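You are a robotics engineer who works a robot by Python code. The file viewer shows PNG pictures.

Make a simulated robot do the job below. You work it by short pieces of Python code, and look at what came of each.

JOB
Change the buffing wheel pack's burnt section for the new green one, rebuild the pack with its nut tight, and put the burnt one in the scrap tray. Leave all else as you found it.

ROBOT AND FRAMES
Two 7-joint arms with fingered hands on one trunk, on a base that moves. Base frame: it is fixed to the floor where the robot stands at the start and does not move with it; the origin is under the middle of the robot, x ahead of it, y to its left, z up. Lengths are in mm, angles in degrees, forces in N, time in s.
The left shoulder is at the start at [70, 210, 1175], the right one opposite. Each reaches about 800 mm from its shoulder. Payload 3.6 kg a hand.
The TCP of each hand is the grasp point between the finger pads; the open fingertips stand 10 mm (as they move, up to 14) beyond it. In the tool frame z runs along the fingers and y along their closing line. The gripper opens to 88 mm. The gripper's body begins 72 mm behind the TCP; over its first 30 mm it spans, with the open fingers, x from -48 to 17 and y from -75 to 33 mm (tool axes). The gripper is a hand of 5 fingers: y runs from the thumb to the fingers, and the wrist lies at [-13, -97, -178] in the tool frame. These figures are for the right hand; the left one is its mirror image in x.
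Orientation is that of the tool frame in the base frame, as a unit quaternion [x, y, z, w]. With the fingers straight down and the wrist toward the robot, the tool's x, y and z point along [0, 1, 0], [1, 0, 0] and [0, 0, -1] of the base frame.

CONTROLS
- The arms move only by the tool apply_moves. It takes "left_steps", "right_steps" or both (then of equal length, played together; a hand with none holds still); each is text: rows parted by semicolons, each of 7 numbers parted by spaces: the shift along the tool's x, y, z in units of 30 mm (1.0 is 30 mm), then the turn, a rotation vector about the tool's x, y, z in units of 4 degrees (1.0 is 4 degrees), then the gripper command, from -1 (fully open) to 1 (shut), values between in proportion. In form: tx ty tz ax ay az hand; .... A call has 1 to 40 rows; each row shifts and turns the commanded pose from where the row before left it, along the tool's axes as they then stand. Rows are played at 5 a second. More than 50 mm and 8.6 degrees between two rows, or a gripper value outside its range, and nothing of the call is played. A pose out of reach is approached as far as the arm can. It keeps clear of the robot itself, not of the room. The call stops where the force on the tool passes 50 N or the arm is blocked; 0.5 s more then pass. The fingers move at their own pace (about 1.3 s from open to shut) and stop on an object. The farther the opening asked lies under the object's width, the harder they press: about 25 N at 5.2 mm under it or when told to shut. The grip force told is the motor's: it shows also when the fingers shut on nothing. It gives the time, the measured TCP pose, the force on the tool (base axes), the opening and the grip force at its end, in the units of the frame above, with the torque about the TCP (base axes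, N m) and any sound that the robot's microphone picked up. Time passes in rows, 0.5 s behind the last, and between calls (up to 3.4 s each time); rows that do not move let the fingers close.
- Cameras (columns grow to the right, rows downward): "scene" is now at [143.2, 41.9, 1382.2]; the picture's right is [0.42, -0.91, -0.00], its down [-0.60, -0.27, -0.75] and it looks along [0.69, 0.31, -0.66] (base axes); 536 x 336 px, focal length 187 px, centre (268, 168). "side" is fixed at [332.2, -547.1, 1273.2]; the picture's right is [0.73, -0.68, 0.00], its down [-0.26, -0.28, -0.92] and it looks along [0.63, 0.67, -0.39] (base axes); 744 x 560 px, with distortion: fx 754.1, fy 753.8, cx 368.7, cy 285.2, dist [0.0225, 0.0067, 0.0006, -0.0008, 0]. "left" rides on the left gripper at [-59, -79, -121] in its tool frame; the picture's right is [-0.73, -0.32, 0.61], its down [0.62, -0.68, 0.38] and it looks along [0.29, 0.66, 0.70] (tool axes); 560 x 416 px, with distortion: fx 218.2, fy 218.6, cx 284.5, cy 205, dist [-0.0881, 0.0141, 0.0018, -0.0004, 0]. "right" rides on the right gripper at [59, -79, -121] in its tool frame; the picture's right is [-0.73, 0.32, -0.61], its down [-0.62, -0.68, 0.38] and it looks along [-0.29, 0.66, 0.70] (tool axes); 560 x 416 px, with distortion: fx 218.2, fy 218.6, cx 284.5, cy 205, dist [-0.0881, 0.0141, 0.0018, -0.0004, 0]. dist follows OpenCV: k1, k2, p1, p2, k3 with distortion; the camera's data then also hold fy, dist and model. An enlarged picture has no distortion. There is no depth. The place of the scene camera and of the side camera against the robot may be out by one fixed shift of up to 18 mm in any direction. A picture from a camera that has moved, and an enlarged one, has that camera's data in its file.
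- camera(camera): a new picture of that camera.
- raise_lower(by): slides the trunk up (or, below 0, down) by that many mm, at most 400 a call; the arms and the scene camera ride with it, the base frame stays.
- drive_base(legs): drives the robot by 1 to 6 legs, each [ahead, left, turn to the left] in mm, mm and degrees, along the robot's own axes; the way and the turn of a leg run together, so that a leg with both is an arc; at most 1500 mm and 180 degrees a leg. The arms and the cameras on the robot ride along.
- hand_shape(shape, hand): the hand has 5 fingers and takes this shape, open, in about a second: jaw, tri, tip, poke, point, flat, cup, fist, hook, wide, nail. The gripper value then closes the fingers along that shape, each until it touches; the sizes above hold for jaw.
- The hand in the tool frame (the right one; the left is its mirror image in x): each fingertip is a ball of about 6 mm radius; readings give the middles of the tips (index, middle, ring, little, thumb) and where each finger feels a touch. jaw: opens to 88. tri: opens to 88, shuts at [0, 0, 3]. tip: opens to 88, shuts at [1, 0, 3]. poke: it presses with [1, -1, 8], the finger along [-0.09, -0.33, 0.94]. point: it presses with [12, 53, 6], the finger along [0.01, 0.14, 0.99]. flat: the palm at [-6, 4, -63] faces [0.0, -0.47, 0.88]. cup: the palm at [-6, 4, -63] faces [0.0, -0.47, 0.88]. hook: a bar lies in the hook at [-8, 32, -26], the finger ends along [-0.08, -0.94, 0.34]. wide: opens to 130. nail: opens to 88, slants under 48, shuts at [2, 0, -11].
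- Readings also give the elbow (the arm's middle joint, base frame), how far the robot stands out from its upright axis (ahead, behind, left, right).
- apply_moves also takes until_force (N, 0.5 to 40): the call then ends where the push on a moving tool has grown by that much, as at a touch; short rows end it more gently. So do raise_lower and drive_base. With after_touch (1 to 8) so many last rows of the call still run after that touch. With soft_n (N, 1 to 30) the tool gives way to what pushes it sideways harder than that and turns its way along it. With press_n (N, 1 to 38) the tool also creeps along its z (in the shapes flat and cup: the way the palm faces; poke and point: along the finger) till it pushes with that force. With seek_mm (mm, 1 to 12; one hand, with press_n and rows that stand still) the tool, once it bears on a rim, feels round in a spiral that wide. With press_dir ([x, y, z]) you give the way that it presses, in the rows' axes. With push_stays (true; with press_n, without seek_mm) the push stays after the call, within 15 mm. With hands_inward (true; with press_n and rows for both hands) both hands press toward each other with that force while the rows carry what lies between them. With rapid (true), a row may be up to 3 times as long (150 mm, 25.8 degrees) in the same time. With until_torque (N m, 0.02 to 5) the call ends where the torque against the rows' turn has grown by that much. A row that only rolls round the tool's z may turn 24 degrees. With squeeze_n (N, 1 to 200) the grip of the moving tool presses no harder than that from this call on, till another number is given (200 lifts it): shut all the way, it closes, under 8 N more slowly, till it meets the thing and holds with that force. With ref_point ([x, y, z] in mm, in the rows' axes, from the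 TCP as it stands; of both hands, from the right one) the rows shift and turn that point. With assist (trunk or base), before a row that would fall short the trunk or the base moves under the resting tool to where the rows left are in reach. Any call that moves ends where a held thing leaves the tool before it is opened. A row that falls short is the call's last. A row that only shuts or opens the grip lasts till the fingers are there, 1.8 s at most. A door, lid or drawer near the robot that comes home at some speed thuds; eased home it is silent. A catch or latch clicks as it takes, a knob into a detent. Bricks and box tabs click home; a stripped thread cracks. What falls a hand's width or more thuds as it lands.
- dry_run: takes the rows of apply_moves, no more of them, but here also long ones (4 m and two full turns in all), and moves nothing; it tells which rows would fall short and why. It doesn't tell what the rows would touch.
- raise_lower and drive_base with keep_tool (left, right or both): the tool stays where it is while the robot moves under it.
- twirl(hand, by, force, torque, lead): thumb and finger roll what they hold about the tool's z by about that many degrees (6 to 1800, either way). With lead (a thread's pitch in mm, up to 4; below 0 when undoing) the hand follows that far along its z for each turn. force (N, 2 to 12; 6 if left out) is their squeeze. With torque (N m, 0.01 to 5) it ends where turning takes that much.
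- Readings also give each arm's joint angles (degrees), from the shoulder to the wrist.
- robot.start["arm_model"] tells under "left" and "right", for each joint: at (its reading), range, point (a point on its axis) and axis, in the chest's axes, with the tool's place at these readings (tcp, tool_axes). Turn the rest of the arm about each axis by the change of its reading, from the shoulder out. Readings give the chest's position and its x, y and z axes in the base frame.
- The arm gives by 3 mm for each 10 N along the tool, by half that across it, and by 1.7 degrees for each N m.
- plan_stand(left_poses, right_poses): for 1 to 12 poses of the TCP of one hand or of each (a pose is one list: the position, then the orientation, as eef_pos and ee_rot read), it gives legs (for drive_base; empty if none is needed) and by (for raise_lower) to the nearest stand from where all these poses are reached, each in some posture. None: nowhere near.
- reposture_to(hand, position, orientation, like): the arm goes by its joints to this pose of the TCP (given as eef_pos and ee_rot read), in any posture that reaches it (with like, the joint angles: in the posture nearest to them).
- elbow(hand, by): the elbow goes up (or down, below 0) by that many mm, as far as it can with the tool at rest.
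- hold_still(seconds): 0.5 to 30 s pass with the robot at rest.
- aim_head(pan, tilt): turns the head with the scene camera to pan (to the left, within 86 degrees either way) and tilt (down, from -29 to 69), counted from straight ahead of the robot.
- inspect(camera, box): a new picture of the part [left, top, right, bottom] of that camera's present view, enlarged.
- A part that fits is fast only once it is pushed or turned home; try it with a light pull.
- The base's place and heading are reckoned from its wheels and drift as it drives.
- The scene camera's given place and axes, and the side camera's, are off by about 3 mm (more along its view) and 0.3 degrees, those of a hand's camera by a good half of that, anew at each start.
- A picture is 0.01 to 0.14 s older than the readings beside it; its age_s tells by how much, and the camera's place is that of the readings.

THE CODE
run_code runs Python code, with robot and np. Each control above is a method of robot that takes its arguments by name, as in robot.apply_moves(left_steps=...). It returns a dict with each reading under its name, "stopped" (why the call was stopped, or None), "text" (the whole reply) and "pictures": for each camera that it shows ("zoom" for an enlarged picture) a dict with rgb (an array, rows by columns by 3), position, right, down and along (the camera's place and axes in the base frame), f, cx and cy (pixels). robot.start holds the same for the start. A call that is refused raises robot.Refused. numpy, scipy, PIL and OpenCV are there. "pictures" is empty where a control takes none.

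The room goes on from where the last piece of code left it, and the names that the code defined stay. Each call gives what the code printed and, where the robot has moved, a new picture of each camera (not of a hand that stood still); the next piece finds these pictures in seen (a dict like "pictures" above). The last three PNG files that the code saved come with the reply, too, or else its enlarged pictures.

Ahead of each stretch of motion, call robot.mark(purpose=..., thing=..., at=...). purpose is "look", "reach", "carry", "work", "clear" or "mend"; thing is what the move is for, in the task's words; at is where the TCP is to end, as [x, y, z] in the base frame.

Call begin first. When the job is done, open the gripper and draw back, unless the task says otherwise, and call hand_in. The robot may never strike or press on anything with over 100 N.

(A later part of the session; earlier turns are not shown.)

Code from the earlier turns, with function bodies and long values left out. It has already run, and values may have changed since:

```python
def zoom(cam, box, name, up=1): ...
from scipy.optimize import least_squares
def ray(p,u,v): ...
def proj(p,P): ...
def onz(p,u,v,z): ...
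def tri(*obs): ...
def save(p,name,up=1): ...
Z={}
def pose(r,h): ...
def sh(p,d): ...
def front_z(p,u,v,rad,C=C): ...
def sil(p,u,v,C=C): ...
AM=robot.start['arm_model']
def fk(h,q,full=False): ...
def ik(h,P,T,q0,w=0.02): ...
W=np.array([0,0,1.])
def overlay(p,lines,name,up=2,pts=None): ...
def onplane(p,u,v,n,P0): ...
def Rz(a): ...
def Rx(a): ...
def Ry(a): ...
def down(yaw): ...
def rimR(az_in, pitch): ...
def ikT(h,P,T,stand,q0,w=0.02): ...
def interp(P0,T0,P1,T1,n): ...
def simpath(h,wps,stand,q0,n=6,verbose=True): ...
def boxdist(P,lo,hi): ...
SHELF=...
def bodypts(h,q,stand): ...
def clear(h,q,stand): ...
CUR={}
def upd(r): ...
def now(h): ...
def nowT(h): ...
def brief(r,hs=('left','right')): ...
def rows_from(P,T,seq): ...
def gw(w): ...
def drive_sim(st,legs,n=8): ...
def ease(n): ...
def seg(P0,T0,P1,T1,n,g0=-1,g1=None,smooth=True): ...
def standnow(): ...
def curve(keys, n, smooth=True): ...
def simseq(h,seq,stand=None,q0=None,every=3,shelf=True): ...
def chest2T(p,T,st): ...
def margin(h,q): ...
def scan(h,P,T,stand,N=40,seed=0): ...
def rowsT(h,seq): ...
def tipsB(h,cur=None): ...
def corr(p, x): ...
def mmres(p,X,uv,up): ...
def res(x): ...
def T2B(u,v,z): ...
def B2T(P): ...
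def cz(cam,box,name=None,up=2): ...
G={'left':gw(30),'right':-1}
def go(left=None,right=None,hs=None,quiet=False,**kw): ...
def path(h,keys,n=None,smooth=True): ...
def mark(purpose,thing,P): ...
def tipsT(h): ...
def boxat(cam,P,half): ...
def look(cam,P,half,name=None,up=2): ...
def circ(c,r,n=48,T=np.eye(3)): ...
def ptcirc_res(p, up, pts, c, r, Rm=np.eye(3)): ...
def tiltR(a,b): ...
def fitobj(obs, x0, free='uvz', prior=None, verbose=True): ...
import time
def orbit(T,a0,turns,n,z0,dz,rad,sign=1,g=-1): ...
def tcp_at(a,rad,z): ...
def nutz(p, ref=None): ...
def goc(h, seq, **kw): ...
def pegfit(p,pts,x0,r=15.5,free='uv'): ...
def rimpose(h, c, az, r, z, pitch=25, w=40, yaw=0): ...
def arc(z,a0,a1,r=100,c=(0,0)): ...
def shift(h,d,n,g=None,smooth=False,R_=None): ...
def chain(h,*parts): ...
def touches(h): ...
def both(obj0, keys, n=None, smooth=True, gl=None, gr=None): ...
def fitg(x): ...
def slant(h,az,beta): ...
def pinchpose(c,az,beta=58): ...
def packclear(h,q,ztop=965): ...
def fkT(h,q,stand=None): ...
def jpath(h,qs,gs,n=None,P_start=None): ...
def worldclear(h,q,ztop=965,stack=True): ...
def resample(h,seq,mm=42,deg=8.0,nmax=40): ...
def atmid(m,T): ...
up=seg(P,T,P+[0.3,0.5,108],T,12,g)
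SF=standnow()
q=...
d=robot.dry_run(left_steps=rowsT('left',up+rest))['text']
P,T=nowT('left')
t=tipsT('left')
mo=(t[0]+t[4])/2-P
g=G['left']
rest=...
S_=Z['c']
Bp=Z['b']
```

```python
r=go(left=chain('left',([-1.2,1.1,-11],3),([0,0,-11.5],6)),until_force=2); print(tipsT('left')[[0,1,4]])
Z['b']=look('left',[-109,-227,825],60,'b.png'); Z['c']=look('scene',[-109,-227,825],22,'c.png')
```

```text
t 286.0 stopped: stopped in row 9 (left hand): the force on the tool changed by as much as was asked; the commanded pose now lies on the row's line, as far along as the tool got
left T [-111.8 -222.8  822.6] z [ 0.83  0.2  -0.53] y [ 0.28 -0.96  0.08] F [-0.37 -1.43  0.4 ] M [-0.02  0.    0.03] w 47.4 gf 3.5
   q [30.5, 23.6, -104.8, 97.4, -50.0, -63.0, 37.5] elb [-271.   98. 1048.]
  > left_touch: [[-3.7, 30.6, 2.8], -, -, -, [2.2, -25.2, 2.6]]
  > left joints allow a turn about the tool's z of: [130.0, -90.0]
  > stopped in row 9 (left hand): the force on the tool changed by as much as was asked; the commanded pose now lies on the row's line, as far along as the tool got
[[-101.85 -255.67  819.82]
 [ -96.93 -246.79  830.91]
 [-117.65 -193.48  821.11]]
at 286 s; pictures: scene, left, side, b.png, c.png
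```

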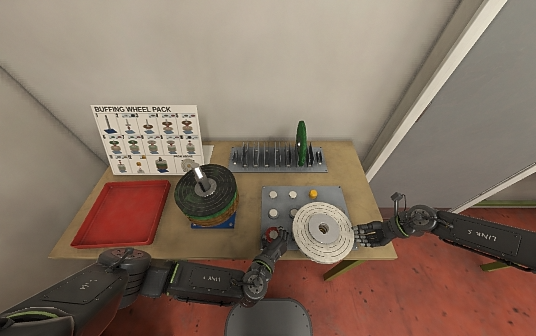

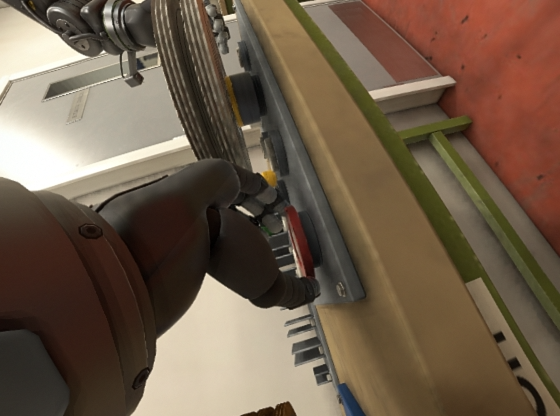

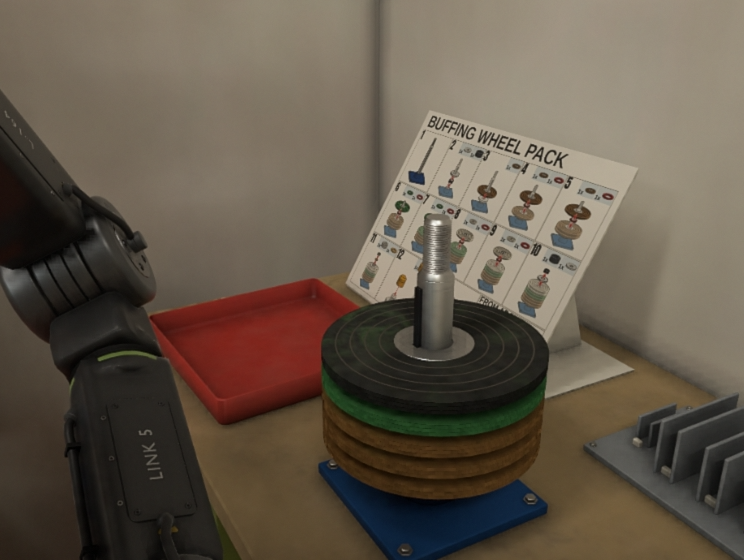

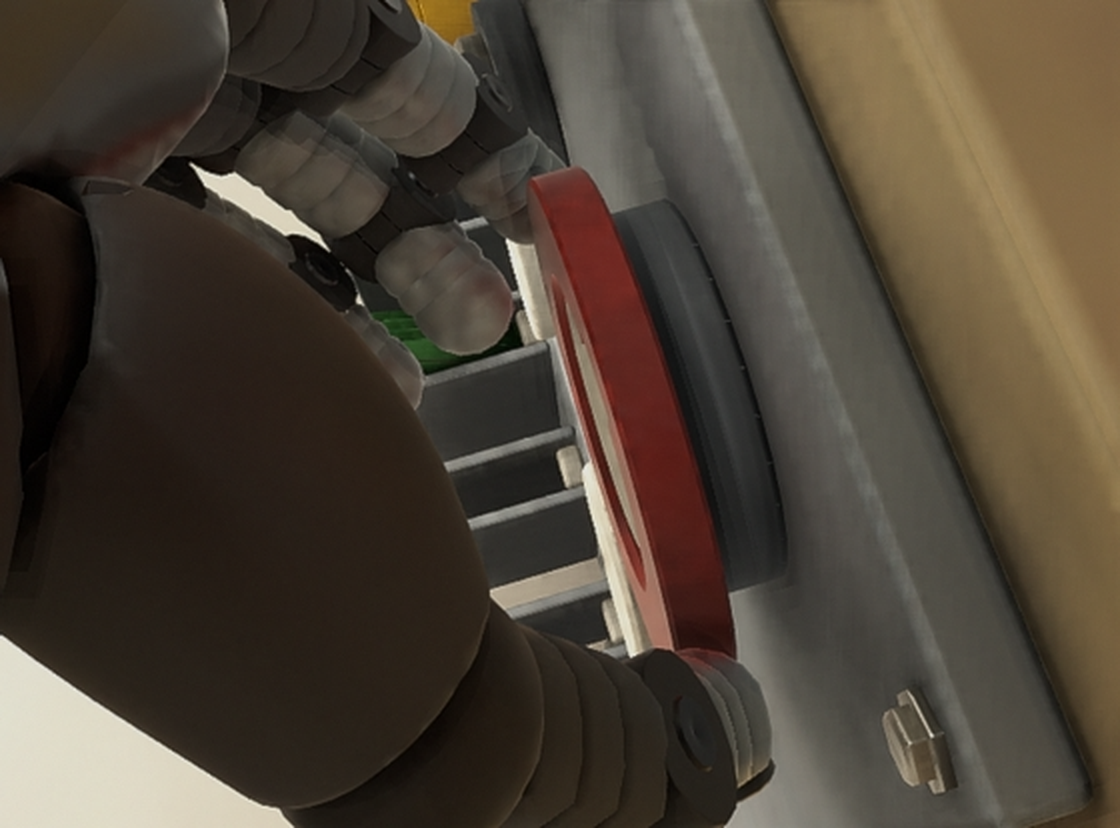

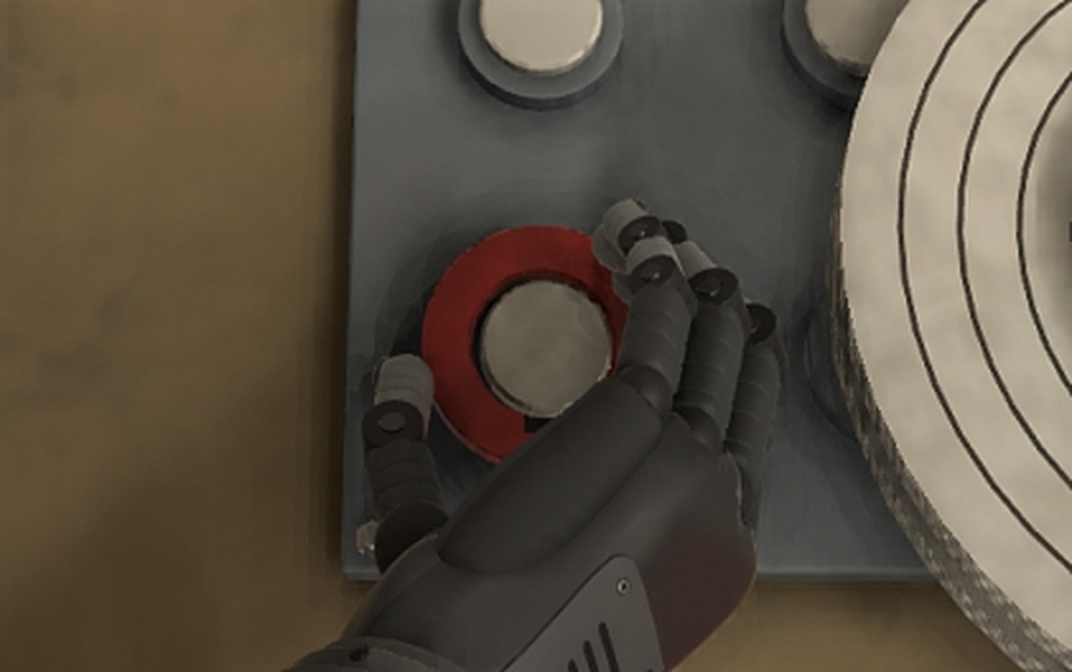

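```python
SPSEAT=nowT('left'); SF=standnow()
DEL=8
PLg,TLg=rimpose('left',(0,0),90+DEL,122,948.5,24,34); PRg,TRg=rimpose('right',(0,0),-90+DEL,122,947.5,24,34)
P,T=nowT('left'); qc=np.array(CUR['left_joint angles'])
q1=ikT('left',P+[0,2,22],T,SF,qc)[0]; q2=ikT('left',P+[-25,25,100],T,SF,q1)[0]
q4=ikT('left',PLg+[-8,25,15],TLg,SF,[55,66,-70,85,108,-70,100])[0]; q5=ikT('left',PLg,TLg,SF,q4)[0]
best=None
for d in ([0,0,0,0,0,0,0],[8,6,0,8,0,0,0],[12,10,0,12,0,0,0],[8,14,0,16,0,0,0],[14,14,0,18,0,0,0]):
    q3=(q2+q4)/2+d
    sJ,Q=jpath('left',[q1,q2,q3,q4,q5],[gw(60),gw(56),gw(45),gw(34),gw(34)])
    c=np.array([worldclear('left',q) for q in Q[3:-4]]); print(d,len(sJ),c.min(0),np.round(fkT('left',q3)[0]))
```

```text
[0, 0, 0, 0, 0, 0, 0] 42 [-39  21  47  -9  77] [-110.   51.  812.]
[8, 6, 0, 8, 0, 0, 0] 41 [-45 -11  47  29  77] [-69.  59. 879.]
[12, 10, 0, 12, 0, 0, 0] 41 [-40 -17  47  49  77] [-54.  72. 914.]
[8, 14, 0, 16, 0, 0, 0] 41 [-38   2  47  38  76] [-96.  83. 902.]
[14, 14, 0, 18, 0, 0, 0] 41 [-30 -11  47  56  77] [-62.  71. 941.]
at 286 s; pictures: none, as the robot has not moved
```

```python
_AX={h:np.array([np.array(a)/np.linalg.norm(a) for a in AM[h]['axis']]) for h in AM}; _PT={h:np.array(AM[h]['point'],float) for h in AM}
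def _rod(a,t):
    K=np.array([[0,-a[2],a[1]],[a[2],0,-a[0]],[-a[1],a[0],0]]); return np.eye(3)+np.sin(t)*K+(1-np.cos(t))*K@K
def fk(h,q,full=False):
    m=AM[h]; R=np.eye(3); t=np.zeros(3); pts=np.zeros((7,3)); axs=np.zeros((7,3)); dq=np.radians(np.array(q)-m['at'])
    for i in range(7):
        a=_AX[h][i]; p=_PT[h][i]; pts[i]=R@p+t; axs[i]=R@a; Ri=_rod(a,dq[i]); t=t+R@(p-Ri@p); R=R@Ri
    P=R@np.array(m['tcp'])+t; T=R@np.array(m['tool_axes']).T
    return (P,T,pts,axs) if full else (P,T)
HAND=np.array([[59,-79,-121,24],[30,-88,-135,14],[0,-42,2,9],[5,42,2,9],[-23,42,0,9],[-36,42,-12,9],[5,38,-35,10],[-36,34,-40,10],[-12,12,-72,30],[5,-45,-50,16],[-13,-35,-100,36],[-13,-65,-135,40]],float)
def spheres(h,q,stand,extra=None):
    u0,v0,hd,zc=stand; P,T,pts,_=fk(h,q,True); sx=1 if h=='right' else -1
    H=HAND if extra is None else np.r_[HAND,extra*[sx,1,1,1]]
    s=np.linspace(0,1,5)[:,None]
    X=np.r_[pts[1]+(pts[3]-pts[1])*s,pts[3]+(pts[5]-pts[3])*s,P+(H[:,:3]*[sx,1,1])@T.T]
    Rr=np.r_[[55]*5,[48]*5,H[:,3]]; Rb=Rz(hd)
    return (X+[3.3,0,0])@Rb.T+[u0,v0,zc],Rr,Rb@(P+[3.3,0,0])+[u0,v0,zc],Rb@T
WORLD=dict(ztop=965,stack=True,green=True)
def cyl(X,c,r,z): return np.hypot(np.maximum(0,np.hypot(X[:,0]-c[0],X[:,1]-c[1])-r),np.maximum(0,X[:,2]-z))-np.maximum(0,np.minimum(r-np.hypot(X[:,0]-c[0],X[:,1]-c[1]),z-X[:,2]))
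def gaps(X,Rr):
    d=[cyl(X,(0,0),100,WORLD['ztop']),cyl(X,(0,0),18,1080)]
    if WORLD['stack']: d.append(cyl(X,(-107,-390),100,887))
    d.append(boxdist(X,[-188,-650,0],[380,560,835])); d.append(boxdist(X,[195,-450,0],[310,-60,876])); d.append(boxdist(X,[378,-900,0],[600,900,2000]))
    if WORLD['green']: d.append(boxdist(X,[157,-358,0],[357,-342,1010]))
    d.append(np.maximum(np.maximum((150+(X[:,2]-806)*0.3-X[:,0])*0.95,120-X[:,1]),X[:,2]-1105))
    d.append(boxdist(X,*SHELF['upright'])); d.append(boxdist(X,*SHELF['beam']))
    return np.array(d)-Rr
def optpath(h,qa,qb,K=7,clr=30,init=None,extra=None,other=None):
    st=standnow(); lo,hi=np.array(AM[h]['range']).T; qa=np.array(qa,float); qb=np.array(qb,float)
    Q0=np.linspace(qa,qb,K+2)[1:-1] if init is None else init
    def f(x):
        Q=np.r_[[qa],x.reshape(K,7),[qb]]; o=[(np.diff(Q,axis=0)*[1,1,1,1,0.6,0.8,0.5]).ravel()*0.5,np.diff(Q,2,axis=0).ravel()*0.5]; Ps=[];Ts=[]
        for i,q in enumerate(Q):
            X,Rr,P,T=spheres(h,q,st,extra); Ps.append(P); Ts.append(T)
            if 0<i<K+1:
                g=gaps(X,Rr); o.append(np.maximum(0,clr-g).sum(0)*1.5)
                if other is not None: o.append(np.maximum(0,clr+10-(np.linalg.norm(X[:,None]-other[0][None],axis=2)-Rr[:,None]-other[1][None])).sum(1))
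        Ps=np.array(Ps); o+=[np.diff(Ps,axis=0).ravel()*0.2,np.diff(Ps,2,axis=0).ravel()*0.25,np.diff(np.array(Ts),axis=0).ravel()*25]
        return np.concatenate(o)
    s=least_squares(f,np.clip(Q0,lo+7,hi-7).ravel(),bounds=(np.tile(lo+6,K),np.tile(hi-6,K)),max_nfev=30,x_scale=10)
    return np.r_[[qa],s.x.reshape(K,7),[qb]]
def check(h,seq,extra=None,every=3,q0=None):
    q=np.array(CUR[h+'_joint angles'] if q0 is None else q0,float); st=standnow()
    for i,(p,t,g) in enumerate(seq):
        qn,e1,e2,pts=ikT(h,p,t,st,q); X,Rr,_,_=spheres(h,qn,st,extra); gp=gaps(X,Rr); k=np.unravel_index(gp.argmin(),gp.shape)
        if i%every==every-1 or i==len(seq)-1 or e1>1.5 or np.abs(qn-q).max()>22: print(i,np.round(p),'e',round(e1,1),'q',np.round(qn),'dq',int(np.abs(qn-q).max()),'gap',int(gp.min()),(int(k[0]),int(k[1])))
        q=qn
    return q
t0=time.time(); Qo=optpath('left',q2,q4,init=np.linspace(q2,q4,9)[1:-1]+np.sin(np.linspace(0,np.pi,9)[1:-1])[:,None]*np.array([25,15,0,25,0,-15,0])); print(time.time()-t0); print(np.round(Qo))
sJ,Q=jpath('left',[q1,*Qo,q5],[gw(60)]+list(np.linspace(gw(58),gw(34),9))+[gw(34)]); print(len(sJ))
check('left',sJ,q0=q1)
```

```text
7.946682691574097
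[[  34.   32. -104.  123.  -43.  -73.   24.]
 [  43.   44.  -93.  134.  -21.  -75.   34.]
 [  52.   55.  -82.  136.    3.  -75.   44.]
 [  59.   65.  -73.  131.   25.  -74.   56.]
 [  61.   70.  -69.  122.   44.  -72.   66.]
 [  61.   72.  -67.  113.   61.  -71.   75.]
 [  59.   73.  -67.  104.   77.  -69.   84.]
 [  55.   73.  -68.   95.   94.  -66.   92.]
 [  51.   74.  -70.   87.  111.  -64.   99.]]
43
2 [-132. -211.  903.] e 0.0 q [  33.   29. -105.  117.  -45.  -71.   26.] dq 7 gap 32 (2, 13)
5 [-116. -168.  948.] e 0.0 q [ 36.  38. -99. 130. -34. -74.  26.] dq 5 gap 74 (0, 12)
8 [ -62. -111.  990.] e 0.0 q [ 42.  46. -87. 135. -15. -74.  34.] dq 6 gap 13 (0, 12)
11 [ -23.  -50. 1032.] e 0.0 q [ 47.  55. -76. 136.   3. -75.  41.] dq 5 gap 26 (1, 15)
14 [   2.   10. 1061.] e 0.0 q [ 50.  61. -68. 133.  17. -75.  48.] dq 4 gap 12 (1, 16)
17 [  12.   51. 1073.] e 0.0 q [ 52.  65. -62. 129.  30. -75.  55.] dq 4 gap 34 (1, 12)
20 [  17.   78. 1073.] e 0.0 q [ 52.  68. -58. 123.  41. -75.  62.] dq 3 gap 49 (1, 12)
23 [  15.   96. 1064.] e 0.0 q [ 51.  69. -55. 117.  52. -75.  69.] dq 3 gap 58 (1, 12)
26 [  12.  109. 1054.] e 0.0 q [ 49.  70. -53. 112.  62. -75.  75.] dq 3 gap 63 (1, 12)
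29 [   6.  118. 1039.] e 0.0 q [ 47.  70. -52. 106.  71. -74.  81.] dq 3 gap 60 (0, 13)
32 [   1.  125. 1025.] e 0.0 q [ 44.  71. -51. 100.  80. -73.  87.] dq 3 gap 50 (0, 13)
35 [  -6.  132. 1009.] e 0.0 q [ 41.  71. -50.  94.  90. -72.  92.] dq 3 gap 45 (0, 13)
38 [-14. 138. 993.] e 0.0 q [ 37.  71. -49.  88. 102. -71.  98.] dq 3 gap 46 (0, 13)
41 [ -9. 121. 973.] e 0.0 q [ 36.  68. -50.  87. 102. -68. 103.] dq 2 gap 27 (0, 13)
42 [ -7. 115. 970.] e 0.0 q [ 36.  67. -51.  87. 101. -68. 104.] dq 0 gap 22 (0, 13)
at 286 s; pictures: none, as the robot has not moved
```

```python
SOLID=np.array([[0,0,-10,45.]])
ini=Qo[1:-1]+np.sin(np.linspace(0,np.pi,9)[1:-1])[:,None]*np.array([-10,12,-15,0,0,20,0])
q4=ikT('left',PLg+[-12,45,30],TLg,SF,[55,66,-70,85,108,-70,100])[0]
Qo=optpath('left',q2,q4,init=ini,extra=SOLID,clr=38); print(np.round(Qo))
sJ,Q=jpath('left',[q1,*Qo,q5],[gw(60)]+list(np.linspace(gw(58),gw(34),9))+[gw(34)]); print(len(sJ))
check('left',sJ,q0=q1)
```

```text
[[  34.   32. -104.  123.  -43.  -73.   24.]
 [  36.   42.  -99.  133.  -21.  -75.   39.]
 [  38.   53.  -93.  138.    3.  -75.   53.]
 [  40.   63.  -88.  138.   26.  -73.   66.]
 [  43.   74.  -83.  135.   46.  -69.   76.]
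 [  46.   80.  -78.  126.   65.  -68.   81.]
 [  48.   82.  -74.  114.   83.  -67.   84.]
 [  50.   81.  -72.  100.   99.  -67.   89.]
 [  52.   76.  -70.   86.  113.  -67.   96.]]
45
2 [-129. -209.  906.] e 0.0 q [  33.   30. -105.  117.  -45.  -71.   26.] dq 7 gap 34 (2, 13)
5 [-144. -176.  924.] e 0.0 q [  34.   37. -102.  128.  -37.  -74.   26.] dq 3 gap 74 (2, 13)
8 [-155. -145.  914.] e 0.0 q [ 32.  42. -96. 132. -23. -74.  35.] dq 4 gap 64 (3, 12)
11 [-169. -114.  910.] e 0.0 q [ 32.  48. -91. 136.  -9. -74.  42.] dq 4 gap 63 (0, 15)
14 [-181.  -77.  906.] e 0.0 q [ 31.  53. -85. 138.   5. -75.  50.] dq 4 gap 38 (0, 15)
17 [-194.  -42.  904.] e 0.0 q [ 31.  59. -80. 138.  18. -75.  58.] dq 4 gap 33 (0, 15)
20 [-204.  -10.  911.] e 0.0 q [ 31.  66. -76. 138.  32. -74.  65.] dq 4 gap 34 (0, 18)
23 [-202.   27.  920.] e 0.0 q [ 32.  72. -72. 135.  44. -72.  73.] dq 4 gap 35 (0, 18)
26 [-188.   61.  931.] e 0.0 q [ 34.  77. -68. 130.  57. -70.  77.] dq 4 gap 44 (0, 18)
29 [-165.   92.  945.] e 0.0 q [ 36.  80. -65. 123.  70. -69.  81.] dq 4 gap 38 (8, 4)
32 [-136.  120.  959.] e 0.0 q [ 37.  82. -63. 114.  81. -69.  84.] dq 3 gap 35 (8, 4)
35 [-101.  140.  974.] e 0.0 q [ 39.  81. -60. 105.  92. -69.  88.] dq 3 gap 38 (8, 4)
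38 [-59. 163. 991.] e 0.0 q [ 40.  79. -58.  94. 102. -70.  92.] dq 4 gap 46 (8, 4)
41 [-18. 157. 999.] e 0.0 q [ 41.  74. -56.  86. 109. -70.  98.] dq 2 gap 64 (0, 13)
44 [ -7. 115. 970.] e 0.0 q [ 41.  69. -58.  87. 104. -65. 103.] dq 0 gap 22 (0, 13)
at 286 s; pictures: none, as the robot has not moved
```

```python
P,T=nowT('left')
sL=resample('left',[(P,T,gw(60))]+[(P+[0,1,8],T,gw(60))]+sJ,mm=45,deg=8.4,nmax=60); print(len(sL))
PR0,TR0=nowT('right')
sR=path('right',[(PR0+[5,-12,70],TR0,gw(40)),([-40,-380,985],Rz(4)@TR0,gw(36)),(PRg+[4,-30,6],TRg,gw(34)),(PRg,TRg,gw(34))],n=24)
check('right',sR,every=5)
```

```text
44
4 [-102. -512.  938.] e 0.0 q [ 52.  83. -88. 104. -71.  45. -82.] dq 2 gap 31 (2, 13)
9 [ -49. -404.  983.] e 0.0 q [ 61.  69. -86. 109. -83.  53. -59.] dq 4 gap 48 (2, 14)
14 [  -5. -290.  983.] e 0.0 q [ 65.  48. -87. 100. -88.  56. -48.] dq 4 gap 50 (2, 14)
19 [  27. -172.  977.] e 0.0 q [ 67.  26. -87.  83. -89.  59. -46.] dq 4 gap 65 (0, 12)
23 [  25. -113.  969.] e 0.0 q [ 67.  16. -88.  76. -90.  58. -44.] dq 0 gap 22 (0, 13)
at 286 s; pictures: none, as the robot has not moved
```

```python
def play2(sL,sR,cut,**kw):
    # two chained calls without re-reading the pose in between
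    out=None; st={'left':nowT('left'),'right':nowT('right')}
    for a,b in ((0,cut),(cut,max(len(sL or []),len(sR or [])))):
        args={}
        for h,s in (('left',sL),('right',sR)):
            if s is None: continue
            part=s[a:b]; args[h+'_steps']=rows_from(*st[h],part); st[h]=(np.array(part[-1][0]),part[-1][1]); G[h]=part[-1][2]
        out=upd(robot.apply_moves(**args,**kw)); brief(out,[h for h,s in (('left',sL),('right',sR)) if s is not None])
        if out['stopped'] or 'out of reach' in out['text']: break
    return out
sR2=[(PR0,TR0,G['right'])]*(len(sL)-len(sR))+sR
d=robot.dry_run(left_steps=rowsT('left',sL[:40]),right_steps=rowsT('right',sR2[:40]))['text']; print(d[:300])
if d.startswith('every'):
    mark('reach','burnt section by its rim',PLg)
    r=play2(sL,sR2,5,squeeze_n=200)
    print(tipsT('left')); print(tipsT('right'))
```

```text
every row is in reach
left fingertips at the last pose, as now bent (base frame): [[792.0, 41.0, 965.0], [777.0, 41.0, 970.0], [764.0, 46.0, 973.0], [753.0, 58.0, 976.0], [777.0, 14.0, 1021.0]]
right fingertips at the last pose, as now bent (base frame): [[777.0, -327.0, 951.0], [763.0, -325.0, 951.
t 287.6 stopped: None
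left T [-138.  -190.4  924.7] z [ 0.8   0.21 -0.56] y [ 0.3  -0.95  0.09] F [0.29 0.07 0.3 ] M [-0.03  0.03 -0.01] w 54.5 gf 0.1
   q [27.5, 35.7, -96.8, 125.4, -42.6, -69.1, 19.9] elb [-294.  158. 1068.]
right T [-108.9 -502.2  860.6] z [ 0.08  0.91 -0.41] y [ 0.   -0.41 -0.91] F [ 0.9  -0.29  0.4 ] M [ 0.01 -0.03  0.  ] w 41.9 gf 0.1
   q [46.1, 74.2, -92.3, 96.2, -70.6, 35.8, -86.5] elb [-331. -705. 1227.]
  > left joints allow a turn about the tool's z of: [140.0, -110.0]
  > right joints allow a turn about the tool's z of: [60.0, -30.0]
t 297.0 stopped: None
left T [ -9.2 115.3 970.4] z [ 0.13 -0.9  -0.41] y [-0.06  0.4  -0.91] F [-0.36  0.22  0.8 ] M [ 0.03  0.01 -0.01] w 33.8 gf 0.0
   q [33.6, 68.0, -47.6, 88.6, 100.4, -68.7, 104.9] elb [-324.  282. 1202.]
right T [  25.4 -112.   969.6] z [-0.12  0.9  -0.41] y [ 0.06 -0.41 -0.91] F [-0.41 -0.41 -0.2 ] M [-0.    0.02 -0.01] w 34.3 gf 0.1
   q [67.4, 16.6, -87.9, 77.1, -91.3, 58.5, -42.8] elb [-130. -477. 1185.]
  > left joints allow a turn about the tool's z of: [140.0, -20.0]
  > right joints allow a turn about the tool's z of: [40.0, -170.0]
[[ -5.18 121.61 947.92]
 [-20.5  120.64 948.57]
 [-33.03 119.99 949.17]
 [-47.47 128.88 951.8 ]
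 [ -7.46 102.48 991.66]]
[[  31.63 -117.67  947.08]
 [  17.47 -119.67  947.18]
 [   3.48 -125.07  946.84]
 [  -6.31 -136.14  950.53]
 [  23.47 -100.19  990.32]]
at 297 s; pictures: scene, right, left, side
```

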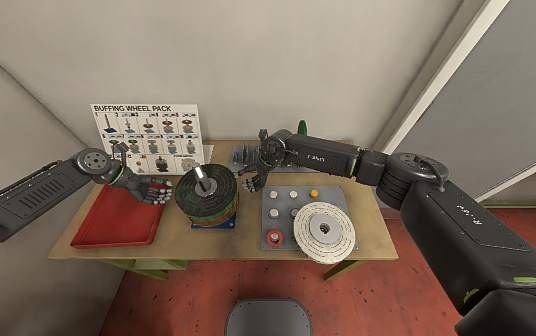

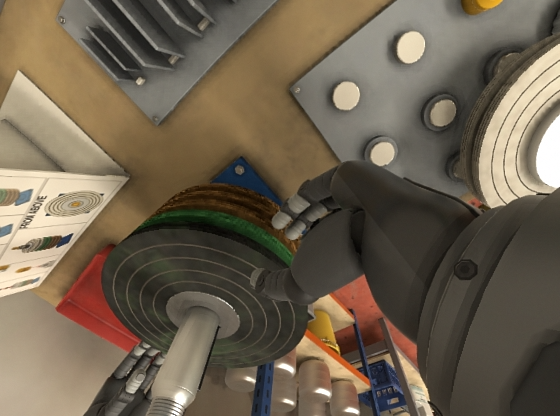

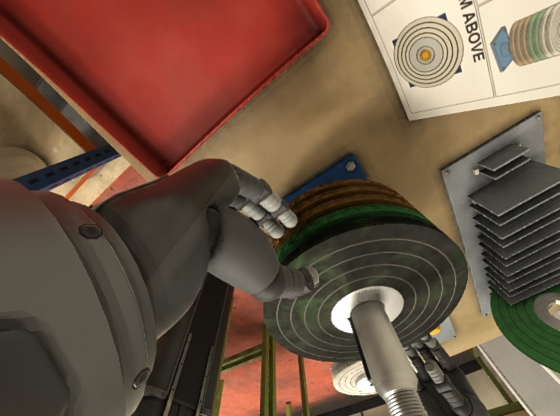

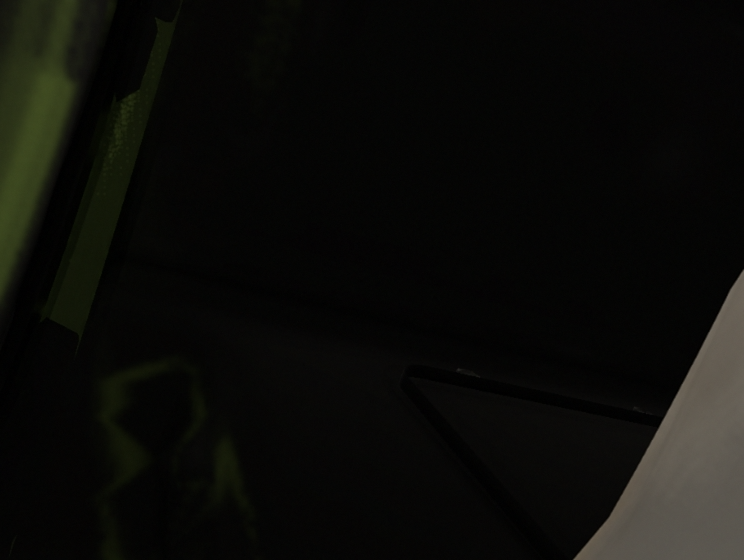

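```python
import inspect as _i
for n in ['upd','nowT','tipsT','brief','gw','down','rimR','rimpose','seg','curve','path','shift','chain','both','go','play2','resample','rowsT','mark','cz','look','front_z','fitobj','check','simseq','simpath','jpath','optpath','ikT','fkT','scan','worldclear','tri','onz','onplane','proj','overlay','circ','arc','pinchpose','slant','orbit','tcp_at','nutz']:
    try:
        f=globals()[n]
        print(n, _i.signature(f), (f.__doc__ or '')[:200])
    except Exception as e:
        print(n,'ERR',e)
print(WORLD)
print(nowT('left'),nowT('right'))
print(tipsT('left'),tipsT('right'))
```

```text
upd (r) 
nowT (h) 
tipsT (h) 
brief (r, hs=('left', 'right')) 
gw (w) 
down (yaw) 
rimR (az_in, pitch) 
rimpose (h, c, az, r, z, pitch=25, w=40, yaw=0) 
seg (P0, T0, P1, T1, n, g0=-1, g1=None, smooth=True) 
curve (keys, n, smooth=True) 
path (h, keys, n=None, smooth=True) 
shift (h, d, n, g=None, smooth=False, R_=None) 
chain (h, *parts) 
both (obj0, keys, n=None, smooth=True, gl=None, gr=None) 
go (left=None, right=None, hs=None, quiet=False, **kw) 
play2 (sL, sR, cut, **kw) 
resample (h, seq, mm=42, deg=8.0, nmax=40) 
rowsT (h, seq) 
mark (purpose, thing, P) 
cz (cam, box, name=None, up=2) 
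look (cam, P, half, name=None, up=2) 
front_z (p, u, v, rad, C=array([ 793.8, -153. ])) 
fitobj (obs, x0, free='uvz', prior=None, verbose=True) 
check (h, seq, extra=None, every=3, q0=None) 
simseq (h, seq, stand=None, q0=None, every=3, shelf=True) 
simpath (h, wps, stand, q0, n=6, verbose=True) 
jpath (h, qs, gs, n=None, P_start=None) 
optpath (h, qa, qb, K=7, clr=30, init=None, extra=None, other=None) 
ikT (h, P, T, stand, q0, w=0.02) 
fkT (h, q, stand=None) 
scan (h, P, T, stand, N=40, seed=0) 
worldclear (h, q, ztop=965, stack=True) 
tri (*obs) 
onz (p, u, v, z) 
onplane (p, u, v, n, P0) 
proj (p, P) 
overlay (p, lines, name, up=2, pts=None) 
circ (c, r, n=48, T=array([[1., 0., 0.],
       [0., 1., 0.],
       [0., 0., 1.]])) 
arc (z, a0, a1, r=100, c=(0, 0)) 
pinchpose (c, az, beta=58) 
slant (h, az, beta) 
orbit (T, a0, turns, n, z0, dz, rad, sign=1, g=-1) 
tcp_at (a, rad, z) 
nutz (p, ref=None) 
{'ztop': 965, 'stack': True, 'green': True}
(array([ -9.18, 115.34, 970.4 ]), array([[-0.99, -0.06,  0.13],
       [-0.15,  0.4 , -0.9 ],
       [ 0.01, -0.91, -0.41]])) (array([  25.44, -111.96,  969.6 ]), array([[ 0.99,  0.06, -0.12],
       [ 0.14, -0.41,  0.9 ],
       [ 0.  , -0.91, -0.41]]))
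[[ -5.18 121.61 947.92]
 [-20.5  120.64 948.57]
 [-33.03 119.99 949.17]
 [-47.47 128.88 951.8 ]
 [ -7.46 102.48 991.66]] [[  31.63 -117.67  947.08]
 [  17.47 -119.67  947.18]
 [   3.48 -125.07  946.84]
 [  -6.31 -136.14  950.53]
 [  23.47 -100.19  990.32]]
at 297 s; pictures: none, as the robot has not moved
```

```python
from PIL import Image
def savecam(cam,name=None,up=1):
    r=robot.camera(camera=cam)
    p=r['pictures'][cam]
    im=Image.fromarray(p['rgb'])
    if up!=1: im=im.resize((im.width*up,im.height*up),Image.LANCZOS)
    im.save(name or f'{cam}.png'); return p
ps=savecam('side'); pl=savecam('left',up=2); pr=savecam('right',up=2)
```

```text
at 297 s; pictures: side.png, left.png, right.png
```

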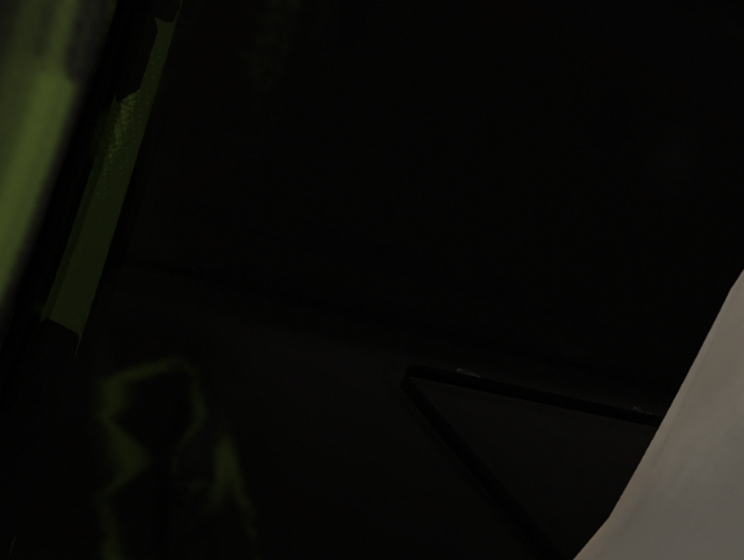

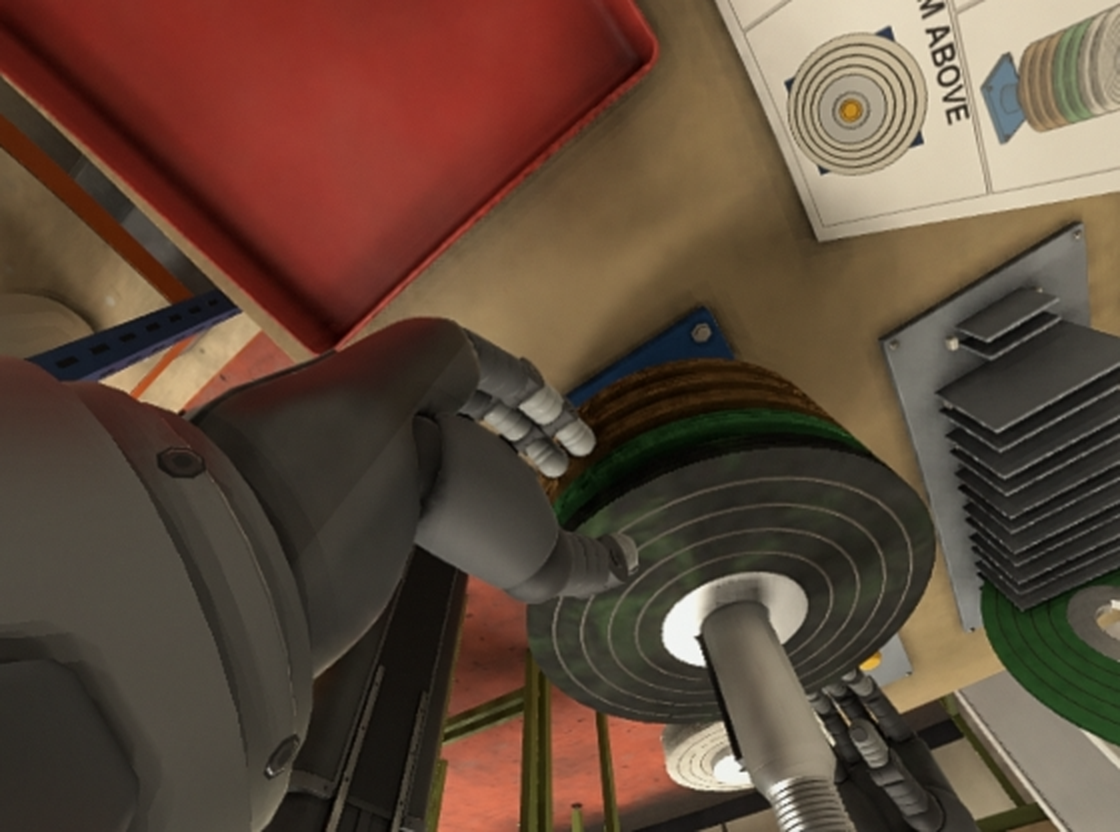

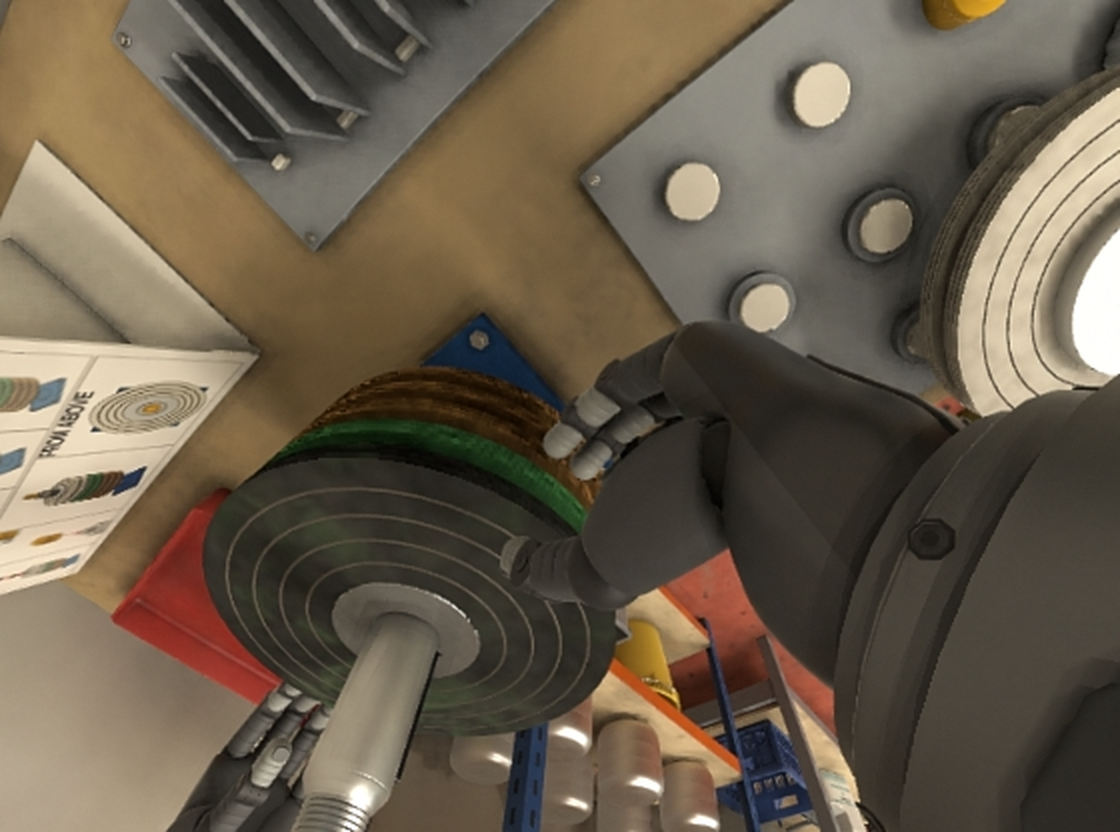

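```python
def radv(az): return np.array([np.cos(np.radians(az)),np.sin(np.radians(az)),0])
dL,dR=-radv(98),-radv(-82)
def tipr(h):
    t=tipsT(h); return np.round(np.hypot(t[:,0],t[:,1]),1),np.round(t[:,2],1)
mark('reach','burnt section',nowT('left')[0]+dL*36+W*12)
sL=chain('left',(dL*13.5,2),(dL*3.5,1),(dL*4+W*3,2)); sR=chain('right',(dR*12.5,2),(dR*3.5,1),(dR*4+W*3,2))
r=go(sL,sR,until_force=12)
print(tipr('left'),tipr('right'))
pl=look('left',(0,95,952),45,'a.png'); pr=look('right',(12,-95,952),45,'b.png')
```

```text
t 298.8 stopped: None
left T [ -3.7  96.7 972.8] z [ 0.13 -0.9  -0.41] y [-0.06  0.4  -0.91] F [-0.42  3.81  0.1 ] M [ 0.11 -0.    0.  ] w 35.3 gf 0.0
   q [34.7, 66.5, -48.0, 90.6, 98.2, -68.7, 108.5] elb [-317.  277. 1196.]
right T [ 22.9 -94.  971.4] z [-0.12  0.9  -0.42] y [ 0.06 -0.41 -0.91] F [ 0.33 -1.77 -1.  ] M [-0.07 -0.05 -0.02] w 34.9 gf 0.1
   q [67.8, 13.8, -88.2, 76.0, -92.1, 58.5, -40.7] elb [-130. -460. 1186.]
  > left_touch: [[-5.4, 20.9, 6.9], [9.7, 22.8, 7.2], -, -, -]
  > right_touch: [[3.9, 21.1, 5.9], [-9.2, 20.8, 6.2], -, -, -]
  > left joints allow a turn about the tool's z of: [140.0, -30.0]
  > right joints allow a turn about the tool's z of: [40.0, -170.0]
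(array([104.9, 103. , 105.1, 118. ,  83.8]), array([950.5, 949.3, 951.6, 954.2, 994. ])) (array([103.9, 103.8, 107.1, 118.5,  84.8]), array([947.6, 948.2, 948.7, 952.4, 992.1]))
at 299 s; pictures: scene, right, left, side, a.png, b.png
```

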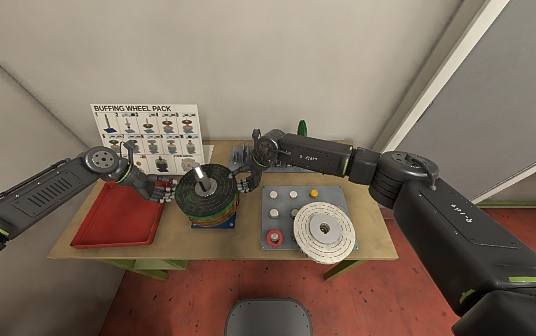

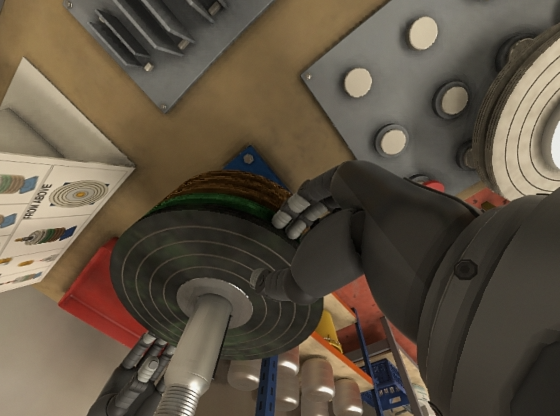

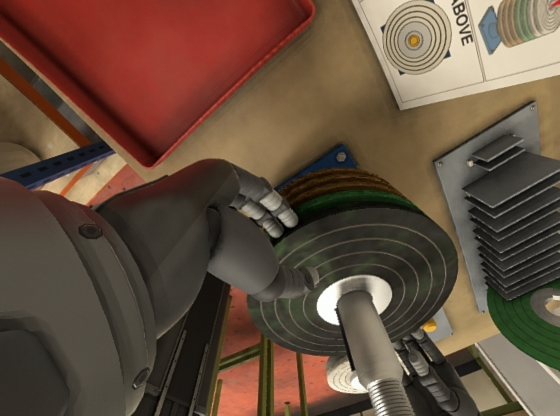

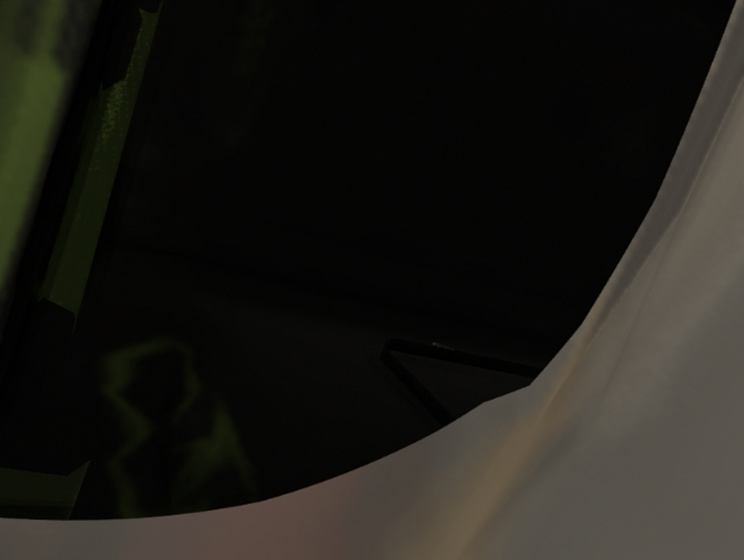

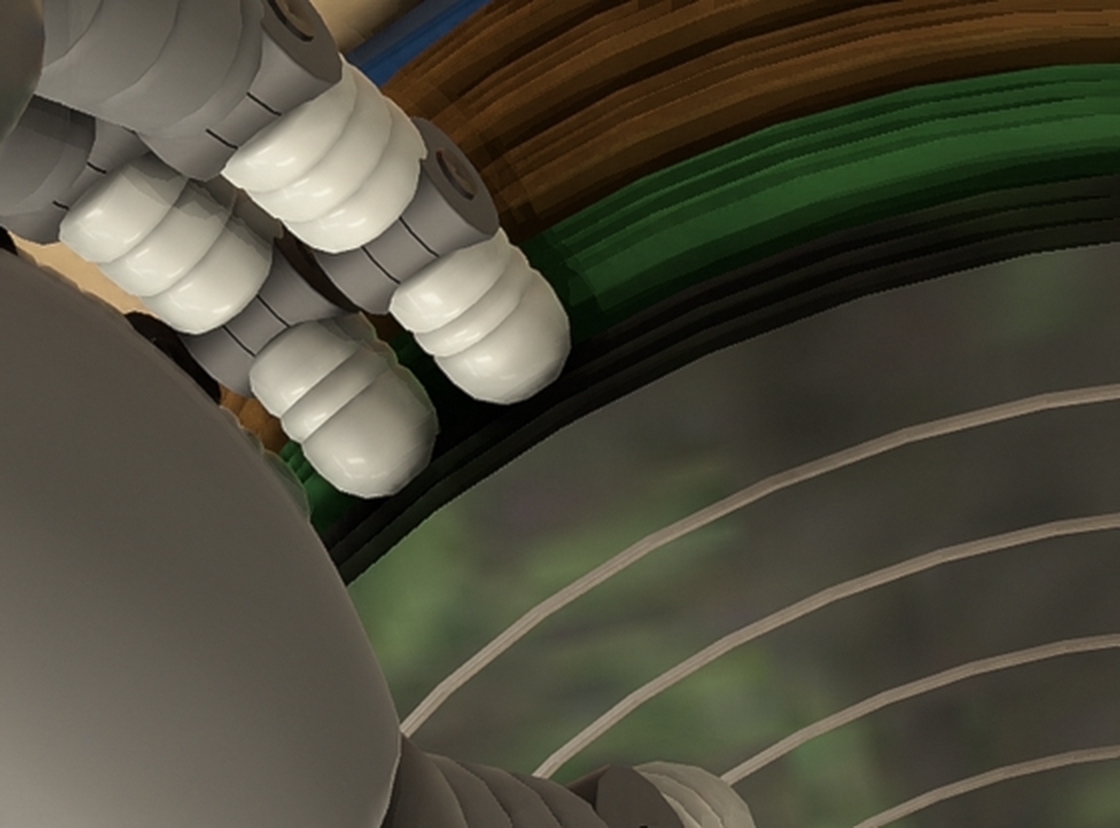

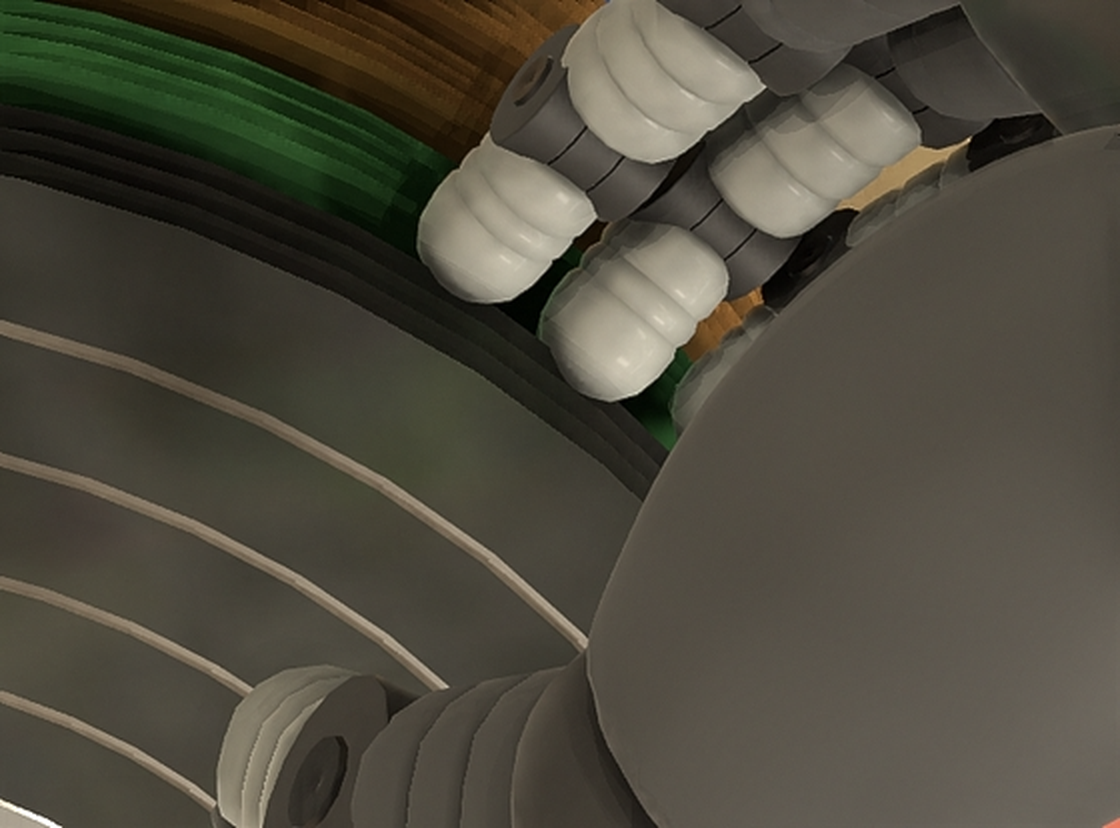

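```python
print(CUR['left_fingertips'],CUR['right_fingertips'])
sL=chain('left',(dL*4+W*0.5,1),(dL*5+W*5,3)); sR=chain('right',(dR*4+W*0.5,1),(dR*5+W*5.5,3))
r=go(sL,sR,until_force=14)
print(tipr('left'),tipr('right'))
print(CUR['left_fingertips'],CUR['right_fingertips'])
pl=look('left',(0,95,957),45,'a.png'); pr=look('right',(12,-95,957),45,'b.png')
```

```text
[[-5.7, 23.4, 2.3], [10.0, 24.3, 3.4], [22.8, 22.8, 1.3], [35.8, 24.9, -9.7], [0.3, -24.7, 3.2]] [[4.5, 24.4, 3.8], [-8.8, 24.2, 2.7], [-23.6, 24.8, 0.3], [-34.8, 25.4, -10.0], [-0.3, -23.8, 2.3]]
t 300.8 stopped: stopped in row 4 (left hand): the force on the tool changed by as much as was asked; the commanded pose now lies on the row's line, as far along as the tool got
left T [ -5.2  97.3 976.1] z [ 0.13 -0.9  -0.43] y [-0.06  0.42 -0.9 ] F [-1.56 10.53 -3.7 ] M [ 0.19 -0.03 -0.08] w 33.3 gf 0.1
   q [35.3, 67.0, -48.1, 92.2, 96.9, -69.3, 110.4] elb [-318.  276. 1200.]
right T [ 21.4 -84.2 976.1] z [-0.12  0.9  -0.41] y [ 0.06 -0.41 -0.91] F [-0.24  0.97 -2.  ] M [ 0.01 -0.03  0.03] w 34.2 gf 0.1
   q [68.0, 12.9, -87.9, 75.8, -92.1, 58.5, -40.2] elb [-129. -457. 1189.]
  > left_touch: [[-5.6, 18.6, 6.6], [10.3, 20.5, 8.6], -, -, -]
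  > right_touch: [[5.0, 18.2, 0.9], [-9.1, 28.3, 0.9], [-22.7, 18.5, -0.5], -, -]
  > left joints allow a turn about the tool's z of: [150.0, -30.0]
  > right joints allow a turn about the tool's z of: [40.0, -180.0]
  > stopped in row 4 (left hand): the force on the tool changed by as much as was asked; the commanded pose now lies on the row's line, as far along as the tool got
(array([103.9, 103.6, 107.4, 119.5,  84. ]), array([957.3, 955. , 954.9, 957.8, 997.1])) (array([ 94.4,  92.7,  96.7, 108.8,  75.1]), array([953.7, 953. , 955.2, 957. , 996.9]))
[[-5.0, 19.6, 2.6], [9.0, 21.9, 3.0], [22.7, 23.3, 0.5], [35.8, 24.9, -9.7], [0.3, -24.7, 3.2]] [[5.2, 23.2, 3.0], [-8.6, 23.6, 3.7], [-22.8, 22.9, 0.0], [-34.8, 25.4, -10.0], [-0.3, -23.8, 2.3]]
at 301 s; pictures: scene, right, left, side, a.png, b.png
```

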